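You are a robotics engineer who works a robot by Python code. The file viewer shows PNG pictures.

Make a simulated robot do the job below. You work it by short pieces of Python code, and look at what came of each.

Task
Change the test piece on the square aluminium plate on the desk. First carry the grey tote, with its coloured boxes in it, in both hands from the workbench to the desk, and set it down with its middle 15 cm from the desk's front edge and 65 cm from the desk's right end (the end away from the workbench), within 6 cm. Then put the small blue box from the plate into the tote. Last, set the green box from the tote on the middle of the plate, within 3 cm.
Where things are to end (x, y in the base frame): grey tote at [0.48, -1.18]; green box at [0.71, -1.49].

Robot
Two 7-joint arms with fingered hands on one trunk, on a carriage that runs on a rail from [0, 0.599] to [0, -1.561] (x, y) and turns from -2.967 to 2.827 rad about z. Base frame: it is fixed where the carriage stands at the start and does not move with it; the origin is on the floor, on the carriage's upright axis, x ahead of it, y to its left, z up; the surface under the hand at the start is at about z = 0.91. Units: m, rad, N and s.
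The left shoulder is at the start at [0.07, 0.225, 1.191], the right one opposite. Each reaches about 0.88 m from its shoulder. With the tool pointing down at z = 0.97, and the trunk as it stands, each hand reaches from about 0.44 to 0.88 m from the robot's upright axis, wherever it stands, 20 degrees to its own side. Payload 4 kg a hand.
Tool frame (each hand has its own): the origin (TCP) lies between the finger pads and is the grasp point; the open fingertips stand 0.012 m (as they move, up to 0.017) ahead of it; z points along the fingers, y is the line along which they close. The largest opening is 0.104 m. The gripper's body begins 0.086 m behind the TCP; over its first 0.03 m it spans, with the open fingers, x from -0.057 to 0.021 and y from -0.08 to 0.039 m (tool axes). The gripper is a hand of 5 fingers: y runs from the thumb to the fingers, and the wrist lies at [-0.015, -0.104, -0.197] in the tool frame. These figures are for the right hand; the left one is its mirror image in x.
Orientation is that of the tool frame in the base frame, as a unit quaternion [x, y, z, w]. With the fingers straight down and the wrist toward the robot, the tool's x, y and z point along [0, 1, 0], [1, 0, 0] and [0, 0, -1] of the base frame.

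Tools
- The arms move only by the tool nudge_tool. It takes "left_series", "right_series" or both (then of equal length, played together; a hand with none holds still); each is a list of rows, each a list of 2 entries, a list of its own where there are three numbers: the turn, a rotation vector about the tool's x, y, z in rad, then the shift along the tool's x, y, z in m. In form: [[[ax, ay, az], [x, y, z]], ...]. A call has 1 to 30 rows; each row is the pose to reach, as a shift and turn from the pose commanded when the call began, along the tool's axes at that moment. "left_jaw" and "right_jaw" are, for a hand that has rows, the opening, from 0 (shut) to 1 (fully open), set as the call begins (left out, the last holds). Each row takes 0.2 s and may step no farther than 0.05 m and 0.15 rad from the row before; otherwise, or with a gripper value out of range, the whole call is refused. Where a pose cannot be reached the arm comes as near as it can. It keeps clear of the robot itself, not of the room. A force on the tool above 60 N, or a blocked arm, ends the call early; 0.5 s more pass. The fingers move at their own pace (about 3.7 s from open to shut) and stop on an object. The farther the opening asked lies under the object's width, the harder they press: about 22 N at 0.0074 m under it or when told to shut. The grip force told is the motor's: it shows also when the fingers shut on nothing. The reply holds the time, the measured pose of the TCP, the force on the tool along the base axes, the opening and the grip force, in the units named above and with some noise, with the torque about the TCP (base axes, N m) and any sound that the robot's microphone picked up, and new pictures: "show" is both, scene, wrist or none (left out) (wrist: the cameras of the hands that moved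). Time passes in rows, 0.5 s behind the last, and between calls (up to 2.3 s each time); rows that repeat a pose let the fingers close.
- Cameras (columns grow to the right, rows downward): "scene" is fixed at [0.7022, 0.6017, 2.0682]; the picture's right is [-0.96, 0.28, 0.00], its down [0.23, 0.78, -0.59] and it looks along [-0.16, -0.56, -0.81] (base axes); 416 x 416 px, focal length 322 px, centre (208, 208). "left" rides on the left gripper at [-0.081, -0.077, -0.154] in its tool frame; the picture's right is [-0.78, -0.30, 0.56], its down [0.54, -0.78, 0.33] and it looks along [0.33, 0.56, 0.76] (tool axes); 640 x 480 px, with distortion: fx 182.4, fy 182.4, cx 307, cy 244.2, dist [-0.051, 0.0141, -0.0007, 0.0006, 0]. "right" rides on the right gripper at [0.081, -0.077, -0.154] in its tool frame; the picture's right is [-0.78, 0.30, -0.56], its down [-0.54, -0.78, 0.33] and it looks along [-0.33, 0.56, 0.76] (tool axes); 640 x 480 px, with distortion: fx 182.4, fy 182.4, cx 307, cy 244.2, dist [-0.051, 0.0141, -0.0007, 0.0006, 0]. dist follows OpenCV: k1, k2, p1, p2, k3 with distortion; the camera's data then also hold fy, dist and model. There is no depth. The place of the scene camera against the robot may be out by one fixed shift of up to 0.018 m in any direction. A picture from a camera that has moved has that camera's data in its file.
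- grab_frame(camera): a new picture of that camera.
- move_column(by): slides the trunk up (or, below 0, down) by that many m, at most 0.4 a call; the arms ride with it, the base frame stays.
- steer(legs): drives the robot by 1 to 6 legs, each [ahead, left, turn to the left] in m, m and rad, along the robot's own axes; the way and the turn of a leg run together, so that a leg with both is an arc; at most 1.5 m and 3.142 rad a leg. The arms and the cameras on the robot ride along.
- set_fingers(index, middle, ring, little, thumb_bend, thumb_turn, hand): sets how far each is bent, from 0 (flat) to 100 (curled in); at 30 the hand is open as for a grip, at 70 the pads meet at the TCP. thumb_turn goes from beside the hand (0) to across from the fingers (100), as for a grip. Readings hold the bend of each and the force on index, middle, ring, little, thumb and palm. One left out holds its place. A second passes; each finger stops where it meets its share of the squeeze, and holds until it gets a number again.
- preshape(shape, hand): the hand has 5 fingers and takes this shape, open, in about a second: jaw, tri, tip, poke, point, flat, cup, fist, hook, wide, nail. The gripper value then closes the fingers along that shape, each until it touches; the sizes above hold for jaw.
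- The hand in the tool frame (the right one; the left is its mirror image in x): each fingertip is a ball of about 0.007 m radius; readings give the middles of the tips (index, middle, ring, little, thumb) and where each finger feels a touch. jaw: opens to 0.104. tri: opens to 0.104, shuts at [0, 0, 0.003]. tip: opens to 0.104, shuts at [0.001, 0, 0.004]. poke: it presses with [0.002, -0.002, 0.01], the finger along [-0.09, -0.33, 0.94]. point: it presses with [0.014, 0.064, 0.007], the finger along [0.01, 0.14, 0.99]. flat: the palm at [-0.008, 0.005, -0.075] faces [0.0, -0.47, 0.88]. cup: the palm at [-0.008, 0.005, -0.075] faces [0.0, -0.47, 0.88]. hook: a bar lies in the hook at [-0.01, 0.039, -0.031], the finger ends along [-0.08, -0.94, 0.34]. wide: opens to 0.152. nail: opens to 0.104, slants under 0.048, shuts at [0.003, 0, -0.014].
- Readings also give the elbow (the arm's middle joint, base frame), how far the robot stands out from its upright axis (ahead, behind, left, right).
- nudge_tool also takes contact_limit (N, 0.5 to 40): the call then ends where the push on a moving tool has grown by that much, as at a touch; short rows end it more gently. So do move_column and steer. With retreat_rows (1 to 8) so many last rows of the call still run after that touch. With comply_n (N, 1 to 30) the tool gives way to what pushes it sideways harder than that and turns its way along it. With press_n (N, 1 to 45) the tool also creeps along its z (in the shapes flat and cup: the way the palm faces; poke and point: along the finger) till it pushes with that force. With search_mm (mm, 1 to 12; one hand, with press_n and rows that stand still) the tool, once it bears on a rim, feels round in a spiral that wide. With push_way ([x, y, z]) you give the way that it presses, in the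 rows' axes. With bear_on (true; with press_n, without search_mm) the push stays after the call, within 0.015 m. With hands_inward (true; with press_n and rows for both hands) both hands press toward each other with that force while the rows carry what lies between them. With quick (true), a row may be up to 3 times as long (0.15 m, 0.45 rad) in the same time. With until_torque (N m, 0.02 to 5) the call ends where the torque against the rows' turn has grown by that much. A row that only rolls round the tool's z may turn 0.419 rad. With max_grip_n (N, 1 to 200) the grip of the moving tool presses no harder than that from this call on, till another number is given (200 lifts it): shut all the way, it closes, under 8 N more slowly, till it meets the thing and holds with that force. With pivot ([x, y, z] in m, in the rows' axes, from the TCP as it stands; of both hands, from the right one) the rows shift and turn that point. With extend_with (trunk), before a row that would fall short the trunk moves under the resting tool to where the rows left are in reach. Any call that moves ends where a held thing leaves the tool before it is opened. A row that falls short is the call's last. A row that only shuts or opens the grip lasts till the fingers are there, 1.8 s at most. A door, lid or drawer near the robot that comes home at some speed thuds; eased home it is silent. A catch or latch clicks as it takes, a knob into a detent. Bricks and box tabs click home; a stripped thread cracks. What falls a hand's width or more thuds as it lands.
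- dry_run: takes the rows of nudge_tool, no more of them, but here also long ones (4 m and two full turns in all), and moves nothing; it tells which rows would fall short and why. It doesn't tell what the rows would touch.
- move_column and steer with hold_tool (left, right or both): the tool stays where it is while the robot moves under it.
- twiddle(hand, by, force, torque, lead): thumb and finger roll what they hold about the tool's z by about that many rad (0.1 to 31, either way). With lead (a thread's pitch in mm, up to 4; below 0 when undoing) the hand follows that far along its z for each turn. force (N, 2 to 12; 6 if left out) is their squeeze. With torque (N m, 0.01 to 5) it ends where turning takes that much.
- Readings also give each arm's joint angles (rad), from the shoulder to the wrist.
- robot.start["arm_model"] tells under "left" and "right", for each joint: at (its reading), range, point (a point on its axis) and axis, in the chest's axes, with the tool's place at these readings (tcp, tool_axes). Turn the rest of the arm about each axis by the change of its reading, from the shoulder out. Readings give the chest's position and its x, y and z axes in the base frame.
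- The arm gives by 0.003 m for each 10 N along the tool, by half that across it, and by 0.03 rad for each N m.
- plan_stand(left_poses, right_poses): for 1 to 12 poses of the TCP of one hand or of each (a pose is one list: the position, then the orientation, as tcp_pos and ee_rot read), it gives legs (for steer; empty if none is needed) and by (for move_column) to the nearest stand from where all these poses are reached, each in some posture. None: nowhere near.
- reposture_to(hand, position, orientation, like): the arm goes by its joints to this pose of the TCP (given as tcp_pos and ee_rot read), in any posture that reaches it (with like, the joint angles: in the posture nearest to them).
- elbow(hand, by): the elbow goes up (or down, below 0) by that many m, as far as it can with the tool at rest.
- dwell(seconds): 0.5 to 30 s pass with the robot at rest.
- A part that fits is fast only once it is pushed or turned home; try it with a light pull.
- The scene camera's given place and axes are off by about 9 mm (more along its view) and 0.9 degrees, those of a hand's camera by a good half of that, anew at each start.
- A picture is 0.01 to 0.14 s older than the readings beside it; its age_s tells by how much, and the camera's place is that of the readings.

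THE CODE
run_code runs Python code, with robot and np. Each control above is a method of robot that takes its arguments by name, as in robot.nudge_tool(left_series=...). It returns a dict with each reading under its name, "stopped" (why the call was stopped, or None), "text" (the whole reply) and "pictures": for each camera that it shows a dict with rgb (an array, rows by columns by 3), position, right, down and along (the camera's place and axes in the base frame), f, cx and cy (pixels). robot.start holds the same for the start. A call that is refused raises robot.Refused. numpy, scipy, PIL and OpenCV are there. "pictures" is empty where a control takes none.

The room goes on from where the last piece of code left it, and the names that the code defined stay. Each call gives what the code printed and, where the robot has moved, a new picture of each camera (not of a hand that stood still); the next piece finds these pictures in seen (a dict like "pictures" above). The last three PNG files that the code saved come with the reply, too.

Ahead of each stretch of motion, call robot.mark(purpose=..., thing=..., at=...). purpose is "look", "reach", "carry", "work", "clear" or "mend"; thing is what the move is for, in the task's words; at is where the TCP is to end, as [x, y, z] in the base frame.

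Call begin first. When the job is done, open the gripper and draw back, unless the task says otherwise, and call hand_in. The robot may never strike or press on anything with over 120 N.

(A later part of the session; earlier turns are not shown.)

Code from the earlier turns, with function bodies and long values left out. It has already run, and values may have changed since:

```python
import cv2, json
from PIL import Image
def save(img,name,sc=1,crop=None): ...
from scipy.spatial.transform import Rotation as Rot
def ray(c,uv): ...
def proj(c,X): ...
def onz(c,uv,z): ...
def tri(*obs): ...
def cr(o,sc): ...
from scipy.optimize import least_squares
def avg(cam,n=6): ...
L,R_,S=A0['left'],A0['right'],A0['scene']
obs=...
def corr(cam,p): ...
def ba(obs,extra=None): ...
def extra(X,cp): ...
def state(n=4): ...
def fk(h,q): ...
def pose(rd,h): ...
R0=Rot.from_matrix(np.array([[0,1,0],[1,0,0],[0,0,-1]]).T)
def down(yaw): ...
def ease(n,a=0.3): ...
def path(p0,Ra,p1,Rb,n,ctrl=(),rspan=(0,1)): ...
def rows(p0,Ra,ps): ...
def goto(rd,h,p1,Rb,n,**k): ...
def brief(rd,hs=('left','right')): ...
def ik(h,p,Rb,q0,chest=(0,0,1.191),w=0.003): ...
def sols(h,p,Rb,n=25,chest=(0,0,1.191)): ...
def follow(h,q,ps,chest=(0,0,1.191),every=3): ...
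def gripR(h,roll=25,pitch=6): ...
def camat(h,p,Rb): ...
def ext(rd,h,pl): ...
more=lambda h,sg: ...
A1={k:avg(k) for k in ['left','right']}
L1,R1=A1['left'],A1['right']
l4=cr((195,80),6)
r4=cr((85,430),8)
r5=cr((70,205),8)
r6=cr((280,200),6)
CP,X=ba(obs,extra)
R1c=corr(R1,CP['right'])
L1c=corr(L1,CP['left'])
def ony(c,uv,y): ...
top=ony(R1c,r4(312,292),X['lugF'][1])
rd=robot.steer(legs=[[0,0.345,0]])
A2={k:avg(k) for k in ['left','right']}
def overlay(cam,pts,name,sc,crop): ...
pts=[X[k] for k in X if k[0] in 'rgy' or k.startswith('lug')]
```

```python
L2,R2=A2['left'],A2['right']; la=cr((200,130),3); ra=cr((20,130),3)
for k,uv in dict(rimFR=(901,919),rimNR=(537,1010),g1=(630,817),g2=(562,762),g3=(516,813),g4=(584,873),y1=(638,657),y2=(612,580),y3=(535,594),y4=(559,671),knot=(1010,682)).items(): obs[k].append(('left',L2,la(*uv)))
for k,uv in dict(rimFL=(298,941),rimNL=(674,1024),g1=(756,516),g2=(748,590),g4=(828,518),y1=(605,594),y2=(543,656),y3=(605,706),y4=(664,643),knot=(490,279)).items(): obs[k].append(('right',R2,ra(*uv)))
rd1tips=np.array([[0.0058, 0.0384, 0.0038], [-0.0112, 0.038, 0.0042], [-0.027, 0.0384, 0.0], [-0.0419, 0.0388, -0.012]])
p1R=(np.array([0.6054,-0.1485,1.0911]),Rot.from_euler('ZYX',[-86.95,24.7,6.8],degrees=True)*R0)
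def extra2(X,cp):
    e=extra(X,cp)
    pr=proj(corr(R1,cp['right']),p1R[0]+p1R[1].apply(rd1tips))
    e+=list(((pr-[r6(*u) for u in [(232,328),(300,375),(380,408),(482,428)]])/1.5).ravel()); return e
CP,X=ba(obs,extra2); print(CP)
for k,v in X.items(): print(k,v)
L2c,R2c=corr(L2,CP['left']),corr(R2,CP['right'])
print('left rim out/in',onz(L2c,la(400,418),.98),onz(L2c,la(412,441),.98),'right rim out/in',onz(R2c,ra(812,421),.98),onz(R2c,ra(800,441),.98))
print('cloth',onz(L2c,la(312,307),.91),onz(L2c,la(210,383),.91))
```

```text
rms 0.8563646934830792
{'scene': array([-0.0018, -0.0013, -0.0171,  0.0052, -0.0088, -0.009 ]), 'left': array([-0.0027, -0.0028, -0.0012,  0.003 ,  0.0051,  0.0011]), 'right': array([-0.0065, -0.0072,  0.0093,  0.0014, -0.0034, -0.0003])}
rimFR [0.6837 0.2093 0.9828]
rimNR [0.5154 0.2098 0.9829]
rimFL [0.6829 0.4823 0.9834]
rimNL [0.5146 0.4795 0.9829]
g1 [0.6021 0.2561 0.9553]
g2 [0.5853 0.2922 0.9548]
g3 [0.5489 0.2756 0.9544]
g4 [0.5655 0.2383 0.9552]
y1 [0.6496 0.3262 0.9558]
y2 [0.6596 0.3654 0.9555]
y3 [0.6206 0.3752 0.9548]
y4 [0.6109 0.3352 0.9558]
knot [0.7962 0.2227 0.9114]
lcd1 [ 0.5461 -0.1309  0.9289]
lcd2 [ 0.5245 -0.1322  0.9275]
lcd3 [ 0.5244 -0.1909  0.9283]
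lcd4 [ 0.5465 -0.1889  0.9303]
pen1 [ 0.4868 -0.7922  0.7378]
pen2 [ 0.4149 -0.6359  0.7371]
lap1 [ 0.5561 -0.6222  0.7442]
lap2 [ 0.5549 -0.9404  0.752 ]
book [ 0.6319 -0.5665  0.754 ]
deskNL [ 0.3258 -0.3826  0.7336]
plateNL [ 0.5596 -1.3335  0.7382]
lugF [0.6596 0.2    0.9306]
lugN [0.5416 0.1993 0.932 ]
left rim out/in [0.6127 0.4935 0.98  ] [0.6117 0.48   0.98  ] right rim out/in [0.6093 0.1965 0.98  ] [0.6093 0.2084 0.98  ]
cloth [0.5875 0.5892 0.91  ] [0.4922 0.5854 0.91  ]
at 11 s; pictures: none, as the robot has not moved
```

```python
robot.mark(purpose='reach',thing='grey tote',at=[0.606,0.206,0.964])
ls=goto(rd,'left',[0.606,0.484,0.964],gripR('left'),12,ctrl=[[0.606,0.486,1.02]])
rs=goto(rd,'right',[0.606,0.206,0.964],gripR('right'),12,ctrl=[[0.606,0.204,1.02]])
rd=robot.nudge_tool(left_series=ls,right_series=rs,left_jaw=0.48,right_jaw=0.48); brief(rd)
def tips(rd,h): p,Rr=pose(rd,h); return p+Rr.apply(rd[h+'_fingertips'])
print(tips(rd,'left'),tips(rd,'right'))
```

```text
t 14.2 stopped None base [-0.001, 0.3515, -0.004] chest [0.0014, 0.3482, 1.1925]
left p [0.6052, 0.483, 0.9656] ypr [87.1 24.8 -6.6] F [-0.6, 0.5, 0.7] M [0.02, 0.0, -0.02] w 0.0499 g 0.0 [0.0, 0.0, 0.0, 0.0, 0.0, 0.0] 
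   q [1.641, 0.522, -1.696, 1.513, 1.435, -1.602, 2.573] elb [0.3731, 0.7258, 1.2108]
right p [0.6048, 0.205, 0.9642] ypr [-87.   24.7   6.8] F [-0.1, 0.3, -0.1] M [-0.02, 0.0, 0.03] w 0.0489 g 0.0 [0.0, 0.1, 0.1, 0.0, 0.0, 0.0] 
   q [1.656, 0.541, -1.723, 1.522, -1.7, 1.583, -0.583] elb [0.3706, -0.0317, 1.2154]
  left joints allow a turn about the tool's z of [1.92, -1.222]
  right joints allow a turn about the tool's z of [4.189, -1.92]
[[0.6134 0.51   0.9491]
 [0.5962 0.5111 0.9471]
 [0.5799 0.5126 0.9492]
 [0.5634 0.5192 0.9577]
 [0.6038 0.453  0.9765]] [[0.6129 0.1775 0.9485]
 [0.5957 0.1779 0.9461]
 [0.579  0.1754 0.948 ]
 [0.5626 0.1689 0.956 ]
 [0.6035 0.2367 0.9752]]
at 14 s; pictures: scene, right, left
```

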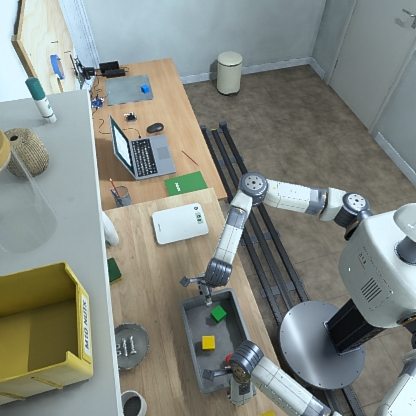

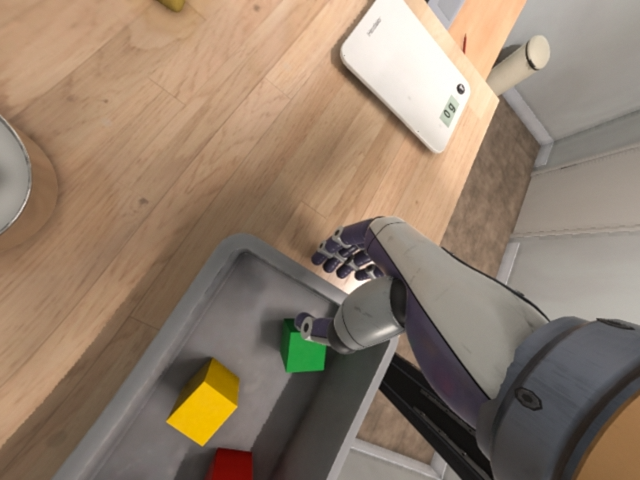

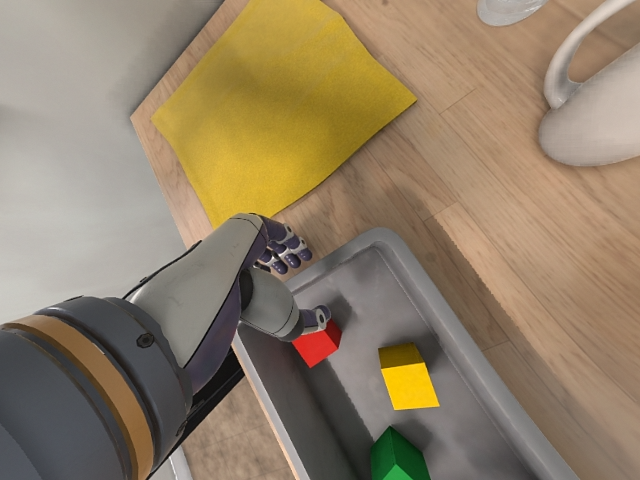

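```python
Z=[[0,0,0],[0,0,0]]
rd=robot.nudge_tool(left_series=[Z]*10,right_series=[Z]*10,left_jaw=0,right_jaw=0); brief(rd)
print(tips(rd,'left'),tips(rd,'right'),rd['left_bend'],rd['right_bend'])
```

```text
t 18.4 stopped None base [-0.001, 0.3515, -0.004] chest [0.0019, 0.3482, 1.1925]
left p [0.6045, 0.4837, 0.9641] ypr [86.6 24.2 -6.5] F [0.2, 3.5, -0.2] M [0.25, 0.03, -0.25] w 0.0018 g 21.6 [8.9, 12.8, 3.4, 1.9, 21.5, 0.0] 
   q [1.642, 0.522, -1.7, 1.515, 1.431, -1.606, 2.566] elb [0.3731, 0.7258, 1.2108]
right p [0.6057, 0.2051, 0.9627] ypr [-87.1  24.5   6.5] F [-1.1, -4.4, 0.3] M [-0.29, -0.1, 0.29] w 0.0006 g 21.5 [12.9, 8.1, 2.9, 4.0, 22.6, 0.1] 
   q [1.655, 0.539, -1.724, 1.518, -1.7, 1.587, -0.586] elb [0.3714, -0.0352, 1.2142]
  left_mean force [0.12, 2.23, -0.08]
  left_touch [[-0.006, 0.0062, -0.0027], [0.0122, 0.0035, 0.0101], [0.0265, 0.001, 0.0023], [0.0419, 0.0065, -0.0105], [0.0003, -0.0046, -0.0054]]
  right_mean force [-0.01, -2.5, 0.0]
  right_touch [[0.0031, 0.003, 0.002], [-0.0107, 0.0027, 0.0086], [-0.0285, 0.0, 0.0026], [-0.0428, 0.0046, -0.013], [-0.0002, -0.007, -0.0069]]
  left joints allow a turn about the tool's z of [1.92, -1.222]
  right joints allow a turn about the tool's z of [4.189, -1.92]
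[[0.6107 0.489  0.9593]
 [0.5939 0.4884 0.9555]
 [0.5763 0.4889 0.9597]
 [0.5623 0.4989 0.9662]
 [0.6045 0.4761 0.9657]] [[0.6101 0.202  0.9571]
 [0.5963 0.2011 0.9553]
 [0.5785 0.2002 0.9571]
 [0.5611 0.1929 0.9646]
 [0.6057 0.2125 0.9643]] [70.0, 69.0, 71.0, 69.0, 69.0, 100.0] [70.0, 70.0, 71.0, 69.0, 69.0, 100.0]
at 18 s; pictures: scene, right, left
```

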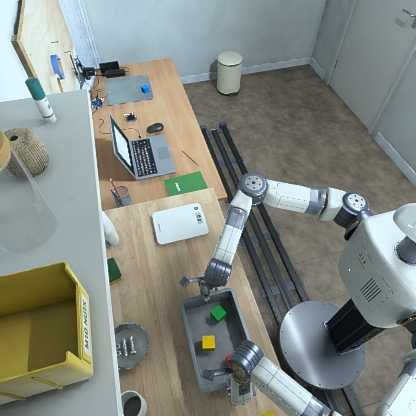

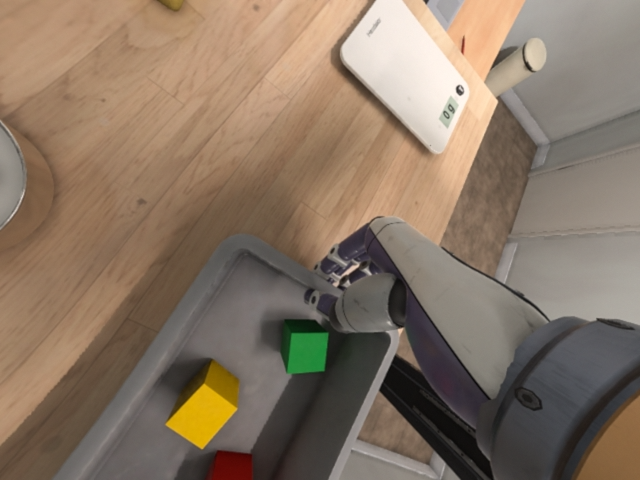

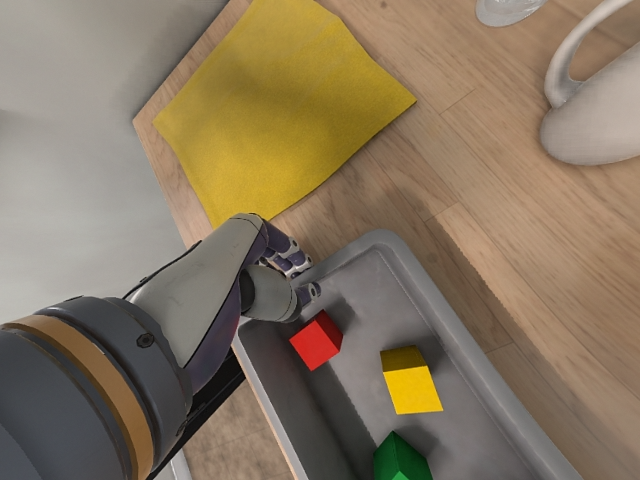

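```python
def both(delta,n,ctrl=(),Rs=None):
    out={}
    for h in ['left','right']:
        G=Rs[h] if Rs else gripR(h)
        out[h+'_series']=rows(np.zeros(3),G,path(np.zeros(3),G,np.array(delta,float),G,n,ctrl=ctrl))
    return out
G0={k:avg(k,3) for k in ['left','right']}; rd_grip=rd
mv=both([-0.10,0,0.09],15,ctrl=[[0,0,0.085]])
d=robot.dry_run(**mv); print(d['text'][:150])
if d['text'].startswith('every row'):
    robot.mark(purpose='carry',thing='grey tote',at=[0.473,-1.33,0.792])
    rd=robot.nudge_tool(**mv); brief(rd)
```

```text
every row is in reach
left fingertips at the last pose, as now bent (base frame): [[0.511, 0.487, 1.05], [0.495, 0.487, 1.046], [0.477, 0.487, 1.05], 
t 21.9 stopped None base [-0.001, 0.3515, -0.004] chest [0.0002, 0.349, 1.1923]
left p [0.506, 0.4838, 1.0545] ypr [87.  24.2 -6.5] F [0.1, 2.1, -1.9] M [0.33, 0.06, -0.07] w 0.0023 g 21.8 [9.6, 11.7, 3.5, 0.0, 21.3, 0.0] 
   q [1.799, 0.661, -1.602, 1.895, 1.606, -1.787, 2.793] elb [0.3426, 0.768, 1.2537]
right p [0.5063, 0.2042, 1.0522] ypr [-87.   24.4   6.6] F [0.1, -2.9, -2.2] M [-0.33, -0.08, 0.07] w 0.0002 g 22.2 [14.6, 8.4, 3.0, 1.8, 23.9, 0.1] 
   q [1.831, 0.682, -1.641, 1.902, -1.527, 1.763, -0.368] elb [0.3357, -0.0723, 1.262]
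  left_touch [[-0.0062, 0.0036, 0.0025], [0.0061, 0.0042, 0.0103], [0.0267, -0.0011, 0.0021], None, [0.0001, -0.0054, -0.0056]]
  right_touch [[0.0049, 0.0036, 0.0024], [-0.0117, 0.0031, 0.0084], [-0.0268, -0.0003, 0.0021], [-0.0429, 0.0032, -0.0191], [0.0005, -0.0071, -0.0067]]
  left joints allow a turn about the tool's z of [2.094, -0.349]
  right joints allow a turn about the tool's z of [4.014, -2.094]
at 22 s; pictures: scene, right, left
```

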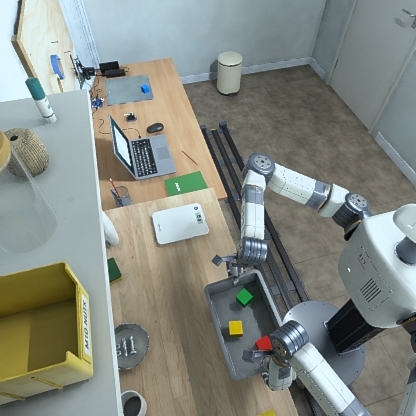

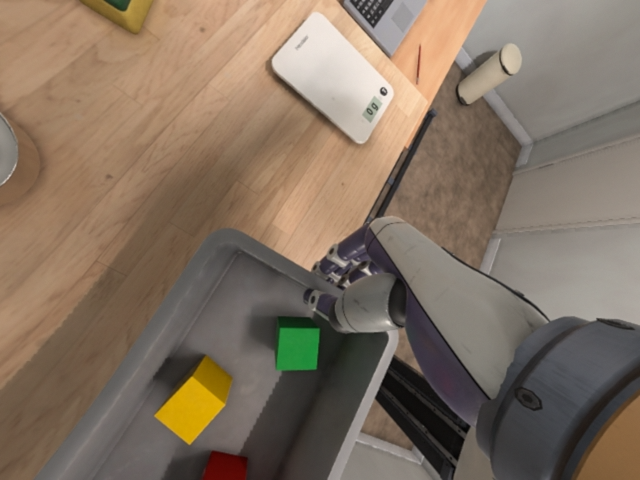

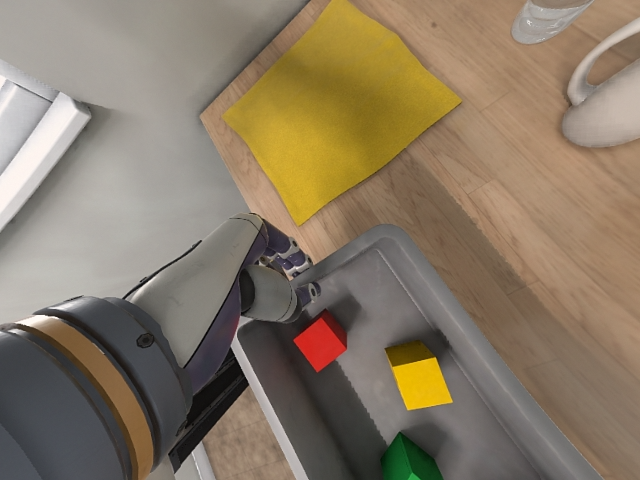

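```python
A3={k:avg(k,4) for k in ['left','right']}
save(A3['left']['rgb'],'a.png',4,(220,210,500,480))
save(A3['right']['rgb'],'b.png',4,(130,210,410,480))
```

```text
at 22 s; pictures: a.png, b.png
```

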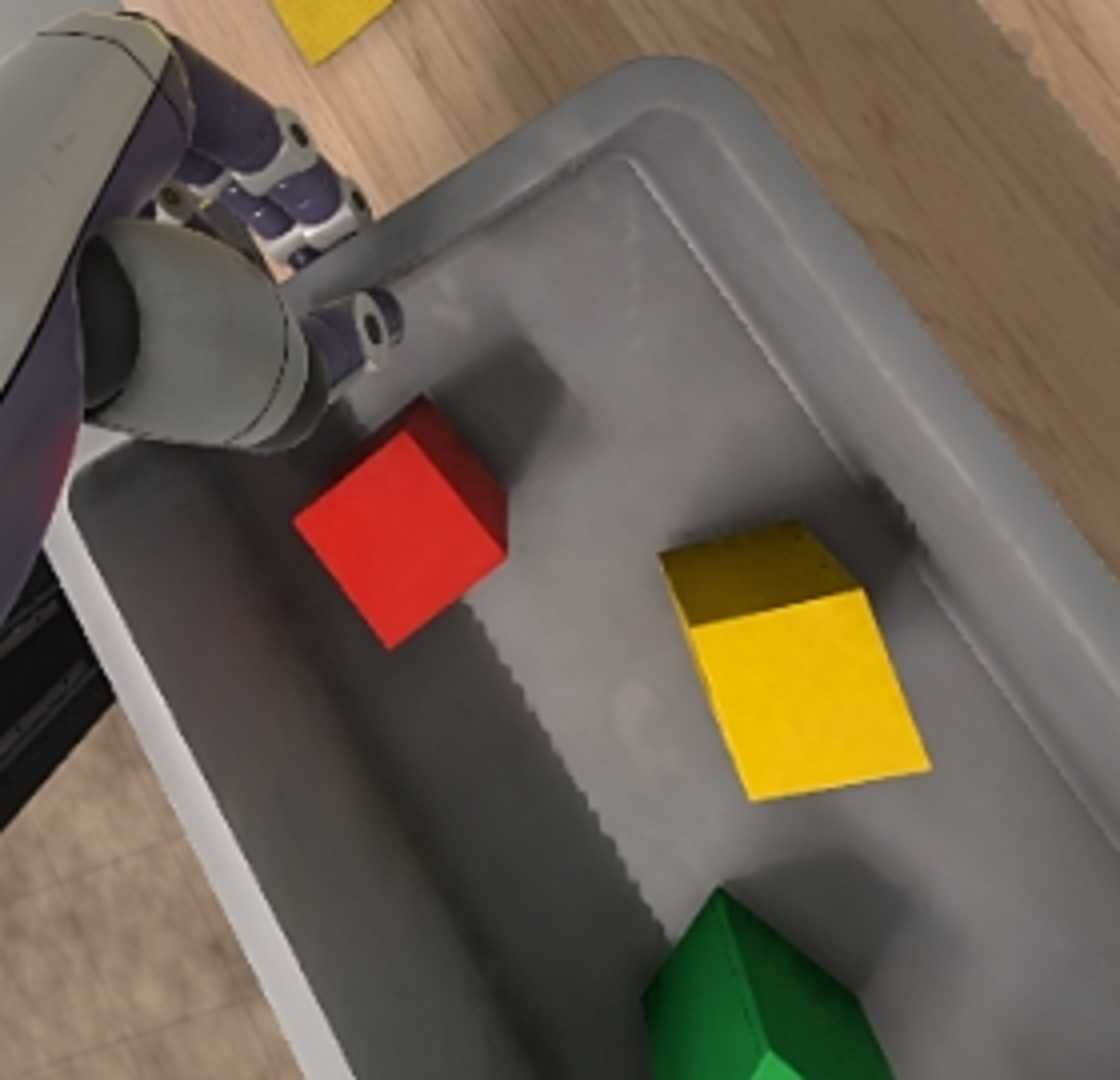

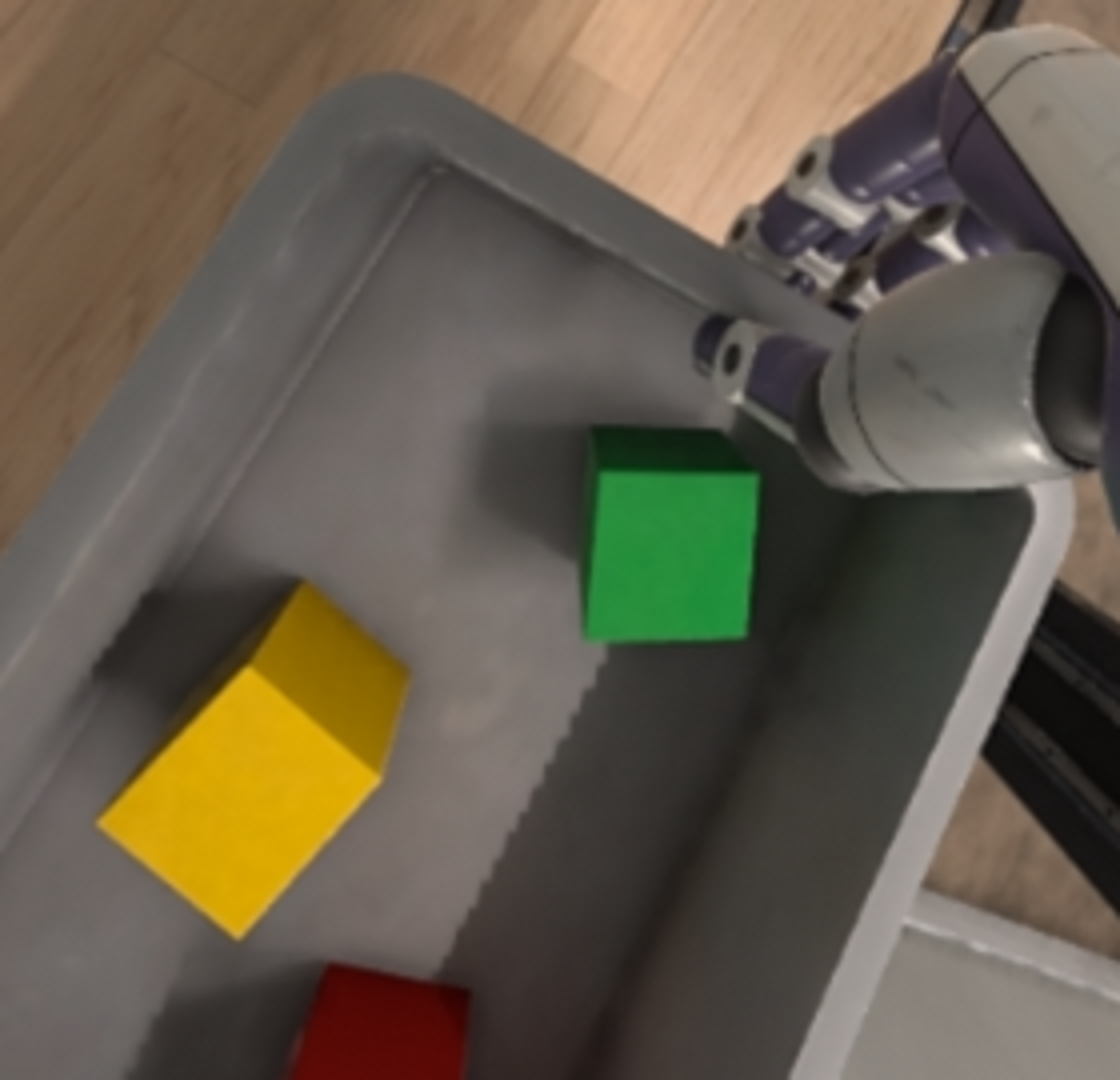

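```python
TC=np.array([0.599,0.345,0.911])
TM={k:X[k]-TC for k in X if k[0] in 'gy' or k.startswith('rim')}
for k in list(TM):
    if k[0] in 'gy': TM[k+'b']=TM[k]-[0,0,.04]
lb=cr((220,210),4); rb=cr((130,210),4)
def fit_tote(ob,x0):
    def f(p): return np.concatenate([proj(cm,p[:3]+Rot.from_rotvec(p[3:]).apply(TM[k]))[0]-uv for cm,k,uv in ob])
    so=least_squares(f,np.r_[x0,0,0,0],loss='soft_l1',x_scale=.01); print('tote',so.x[:3],np.degrees(so.x[3:]),'rms',np.sqrt(np.mean(so.fun**2))); return so.x
Lo=dict(rimFL=(665,107),rimNL=(72,485),y1=(932,768),y2=(862,589),y3=(691,627),y4=(751,801),y3b=(658,553),y2b=(800,519),g2b=(720,886),g2=(768,1050))
Ro=dict(rimFR=(393,127),rimNR=(1030,492),g1=(598,472),g2=(587,641),g3=(748,638),g4=(759,473),g1b=(590,425),y1=(248,667),y2=(97,823),y3=(238,940),y4=(381,777),y1b=(304,579),y4b=(411,669))
Lc,Rc=corr(A3['left'],CP['left']),corr(A3['right'],CP['right'])
tp=fit_tote([(Lc,k,lb(*u)) for k,u in Lo.items()]+[(Rc,k,rb(*u)) for k,u in Ro.items()],[.5,.345,1])
```

```text
tote [0.5055 0.3429 1.0036] [-0.5105  5.655   1.1471] rms 1.5048658988479098
at 22 s; pictures: none, as the robot has not moved
```

```python
for k in ['y1','y2','y3','y4','g2']:
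    x,e=tri((Lc,lb(*Lo[k])),(Rc,rb(*Ro[k]))); print(k,x-X[k],e)
fit_tote([(Lc,k,lb(*u)) for k,u in Lo.items()],[.5,.345,1]);fit_tote([(Rc,k,rb(*u)) for k,u in Ro.items()],[.5,.345,1])
for cm,O,f in [(Lc,Lo,lb),(Rc,Ro,rb)]:
    for k,u in O.items(): print(k,(proj(cm,tp[:3]+Rot.from_rotvec(tp[3:]).apply(TM[k]))[0]-f(*u)).round(1),end='; ')
    print()
save(G0['left']['rgb'],'a.png',4,(220,210,500,480))
save(G0['right']['rgb'],'b.png',4,(130,210,410,480))
S3=avg('scene'); save(S3['rgb'],'c.png',8,(195,255,315,390))
```

```text
y1 [-0.0891 -0.0002  0.0866] [0.0007 0.0007]
y2 [-0.0902 -0.0012  0.0857] [0.0005 0.0005]
y3 [-0.089  -0.0019  0.0904] [0.0004 0.0004]
y4 [-0.0883 -0.0007  0.0903] [0.0001 0.0001]
g2 [-0.0883 -0.0024  0.0945] [0.0001 0.0001]
tote [0.5055 0.3413 1.0024] [-1.2251  5.4832  1.5505] rms 1.031957295029957
tote [0.505  0.3459 1.001 ] [1.0872 5.2225 0.2116] rms 0.7611180836490824
rimFL [ 2.  -3.3]; rimNL [ 0.3 -0.1]; y1 [0.3 1.6]; y2 [-0.4 -0.4]; y3 [-1.7 -0.2]; y4 [-0.1  2. ]; y3b [-1.1 -0.5]; y2b [-1.1 -0.4]; g2b [-1.  -1.2]; g2 [-0.3 -1. ]; 
rimFR [-5.6 -4.3]; rimNR [2.5 0.2]; g1 [ 0.6 -0.5]; g2 [-0.6  0. ]; g3 [-0.  -0.4]; g4 [ 1.5 -0.9]; g1b [ 0.3 -1.1]; y1 [-0.8 -0.2]; y2 [-1.9  1.1]; y3 [0.5 0.2]; y4 [0.9 0.1]; y1b [ 0.3 -1.2]; y4b [ 1.4 -0.8];
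at 22 s; pictures: a.png, b.png, c.png
```

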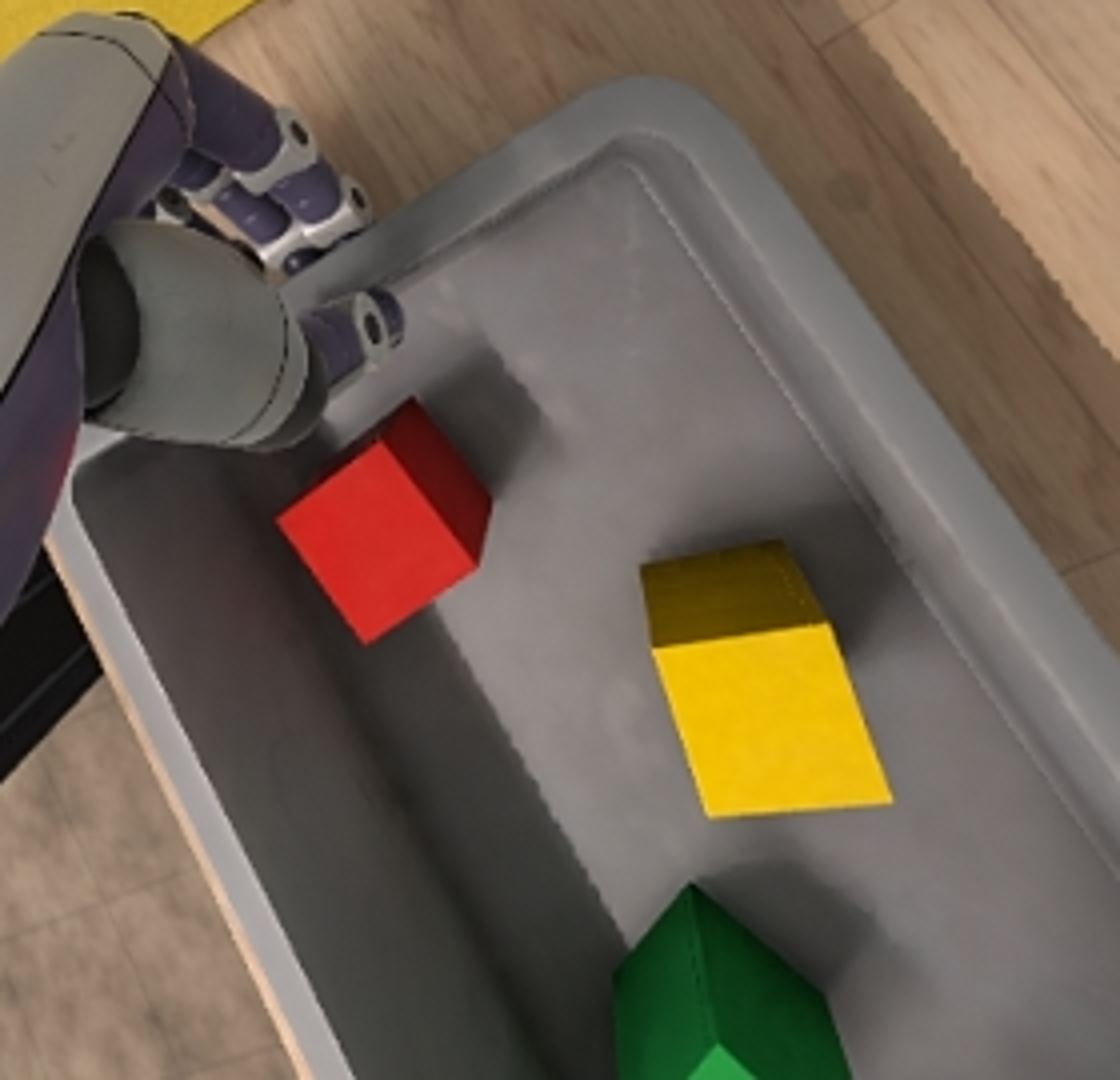

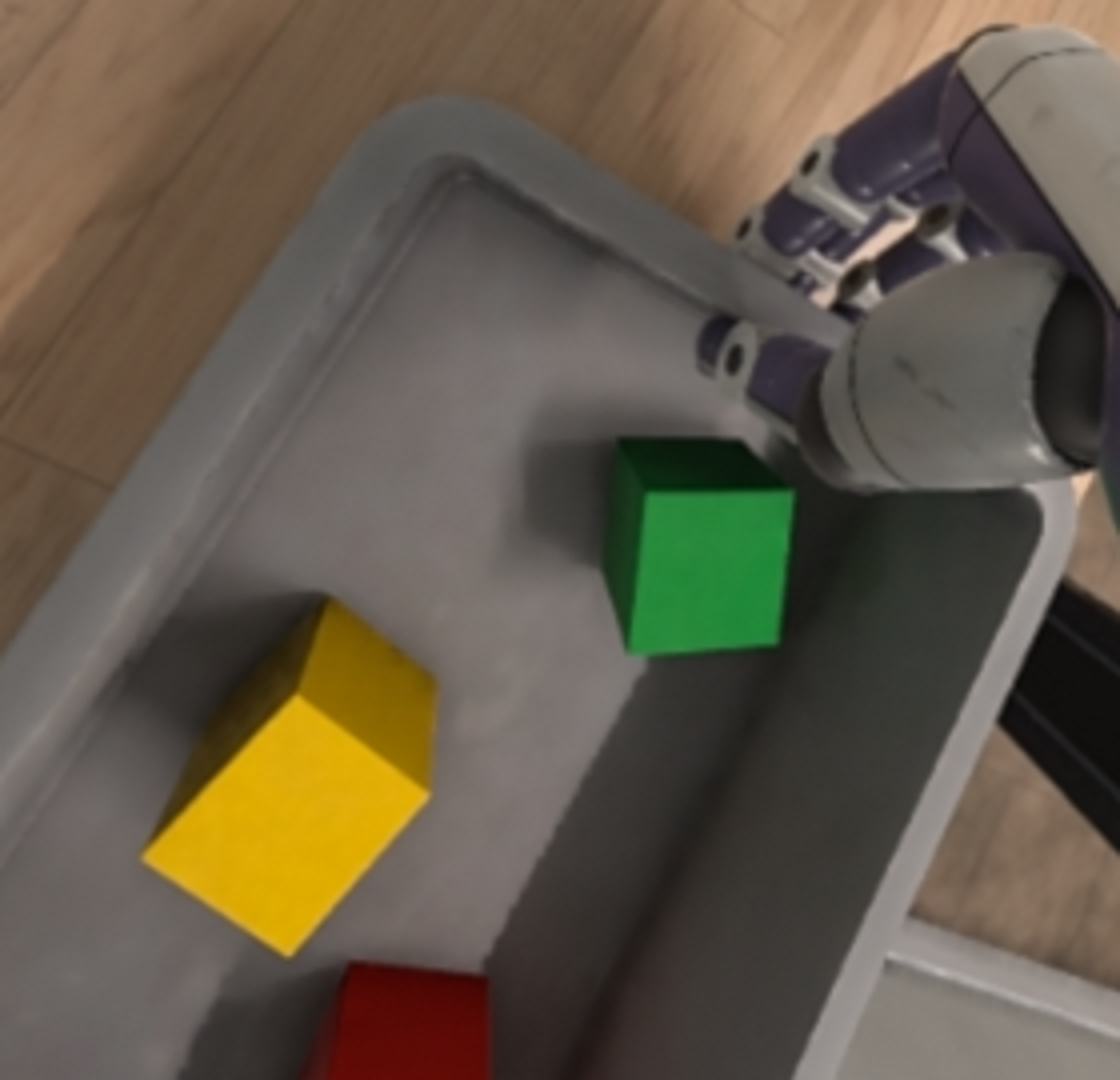

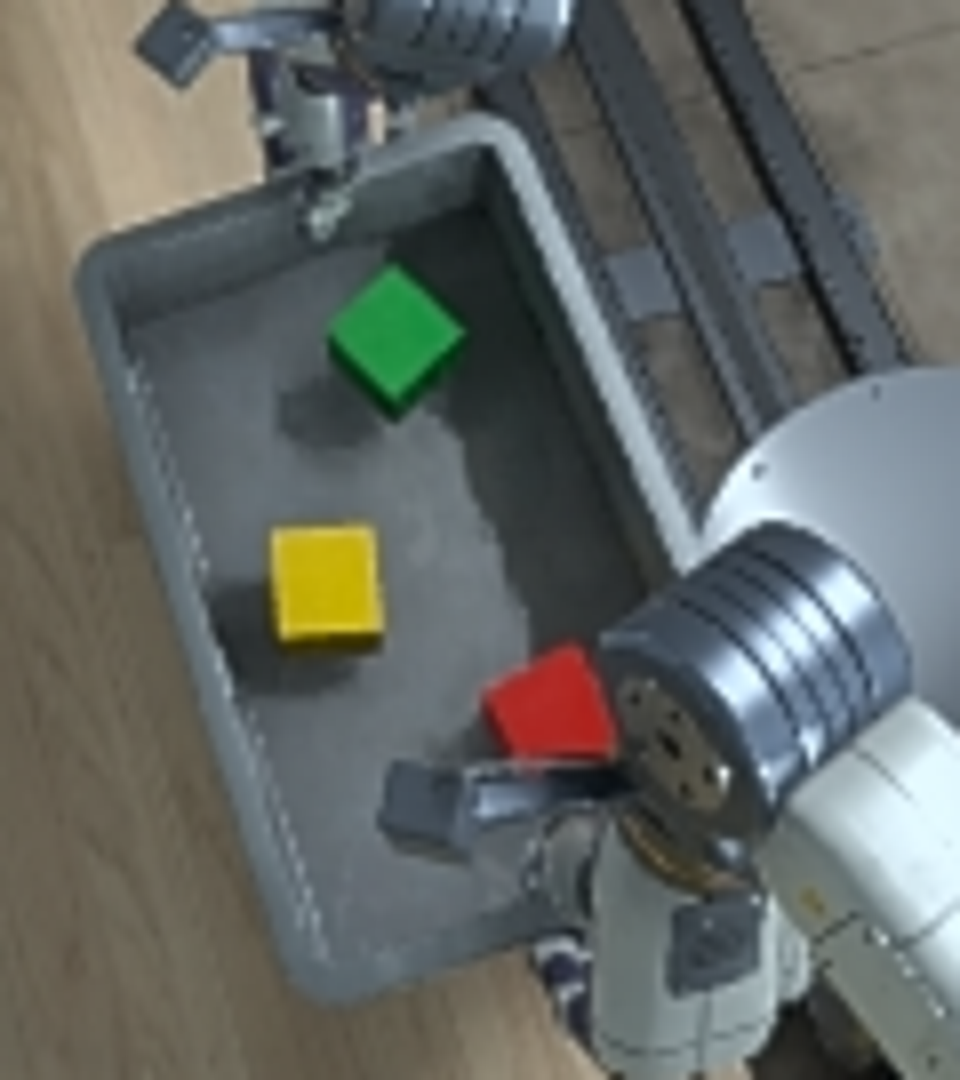

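```python
def both2(delta,n,R1,ctrl=(),rspan=(0,1),R0s=None):
    out={}
    for h in ['left','right']:
        G=R0s[h] if R0s else gripR(h)
        out[h+'_series']=rows(np.zeros(3),G,path(np.zeros(3),G,np.array(delta,float),R1[h],n,ctrl=ctrl,rspan=rspan))
    return out
G11={h:gripR(h,25,11) for h in ['left','right']}
d=robot.dry_run(**both2([-0.045,-0.045,-0.265],20,G11,ctrl=[[-0.04,-0.04,-0.12]])); print(d['text'][:200])
if d['text'].startswith('every row'):
    robot.mark(purpose='carry',thing='grey tote',at=[0.465,-1.335,0.792])
    rd=robot.steer(legs=[[0,-1.5,0]]); brief(rd)
    A4={k:avg(k,5) for k in ['left','right']}
```

```text
every row is in reach
left fingertips at the last pose, as now bent (base frame): [[0.466, 0.442, 0.785], [0.453, 0.441, 0.781], [0.434, 0.442, 0.783], [0.418, 0.451, 0.79], [0.46, 0.429, 0.791]]
righ
t 30.1 stopped None base [0.0029, -1.1872, -0.014] chest [0.0012, -1.183, 1.1908]
left p [0.5074, -1.0548, 1.0528] ypr [86.1 24.3 -6.6] F [-0.2, 2.6, -2.2] M [0.31, -0.01, -0.21] w 0.0022 g 22.0 [8.7, 11.9, 3.8, 0.0, 20.0, 0.1] 
   q [1.801, 0.661, -1.602, 1.897, 1.604, -1.787, 2.791] elb [0.3509, -0.7696, 1.2542]
right p [0.505, -1.3339, 1.0521] ypr [-87.7  24.4   6.4] F [-0.2, -3.7, -2.4] M [-0.28, 0.05, 0.16] w 0.0002 g 22.1 [14.1, 7.4, 3.8, 2.4, 23.6, 0.0] 
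   q [1.829, 0.682, -1.641, 1.901, -1.525, 1.763, -0.372] elb [0.3291, -1.6117, 1.2613]
  left_touch [[-0.0078, 0.0053, 0.0001], [0.0163, 0.0041, 0.01], [0.0282, -0.0006, 0.0015], None, [0.0006, -0.0053, -0.0061]]
  right_touch [[0.0061, 0.0029, 0.0021], [-0.0145, 0.0029, 0.0089], [-0.0282, 0.0004, 0.002], [-0.0444, 0.0026, -0.0195], [0.0001, -0.0075, -0.006]]
at 30 s; pictures: scene, right, left
```

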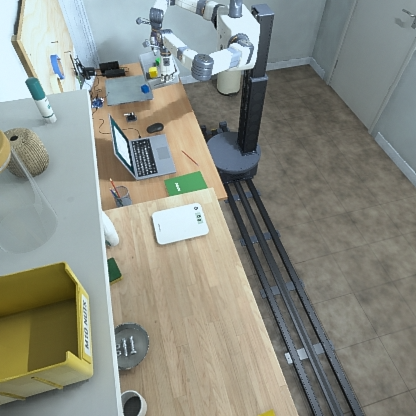

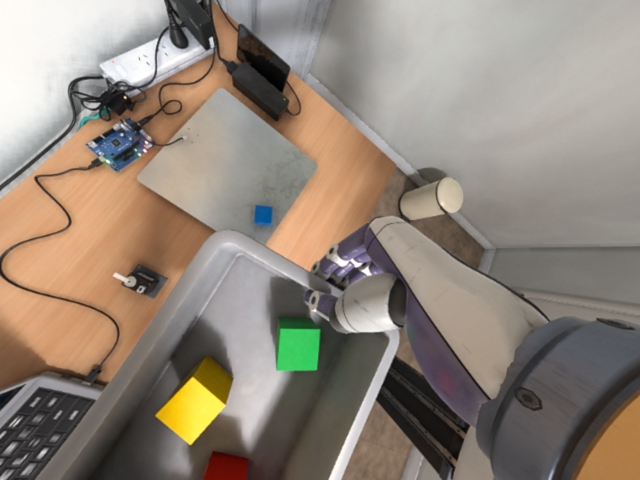

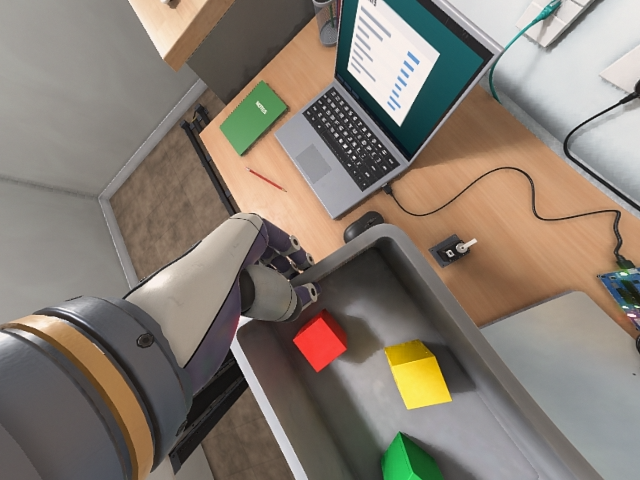

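```python
save(A4['left']['rgb'],'a.png',4,(190,70,490,290))
save(A4['right']['rgb'],'b.png',4,(105,70,405,310))
save(A1['right']['rgb'],'c.png',5,(300,0,510,220))
```

```text
at 30 s; pictures: a.png, b.png, c.png
```

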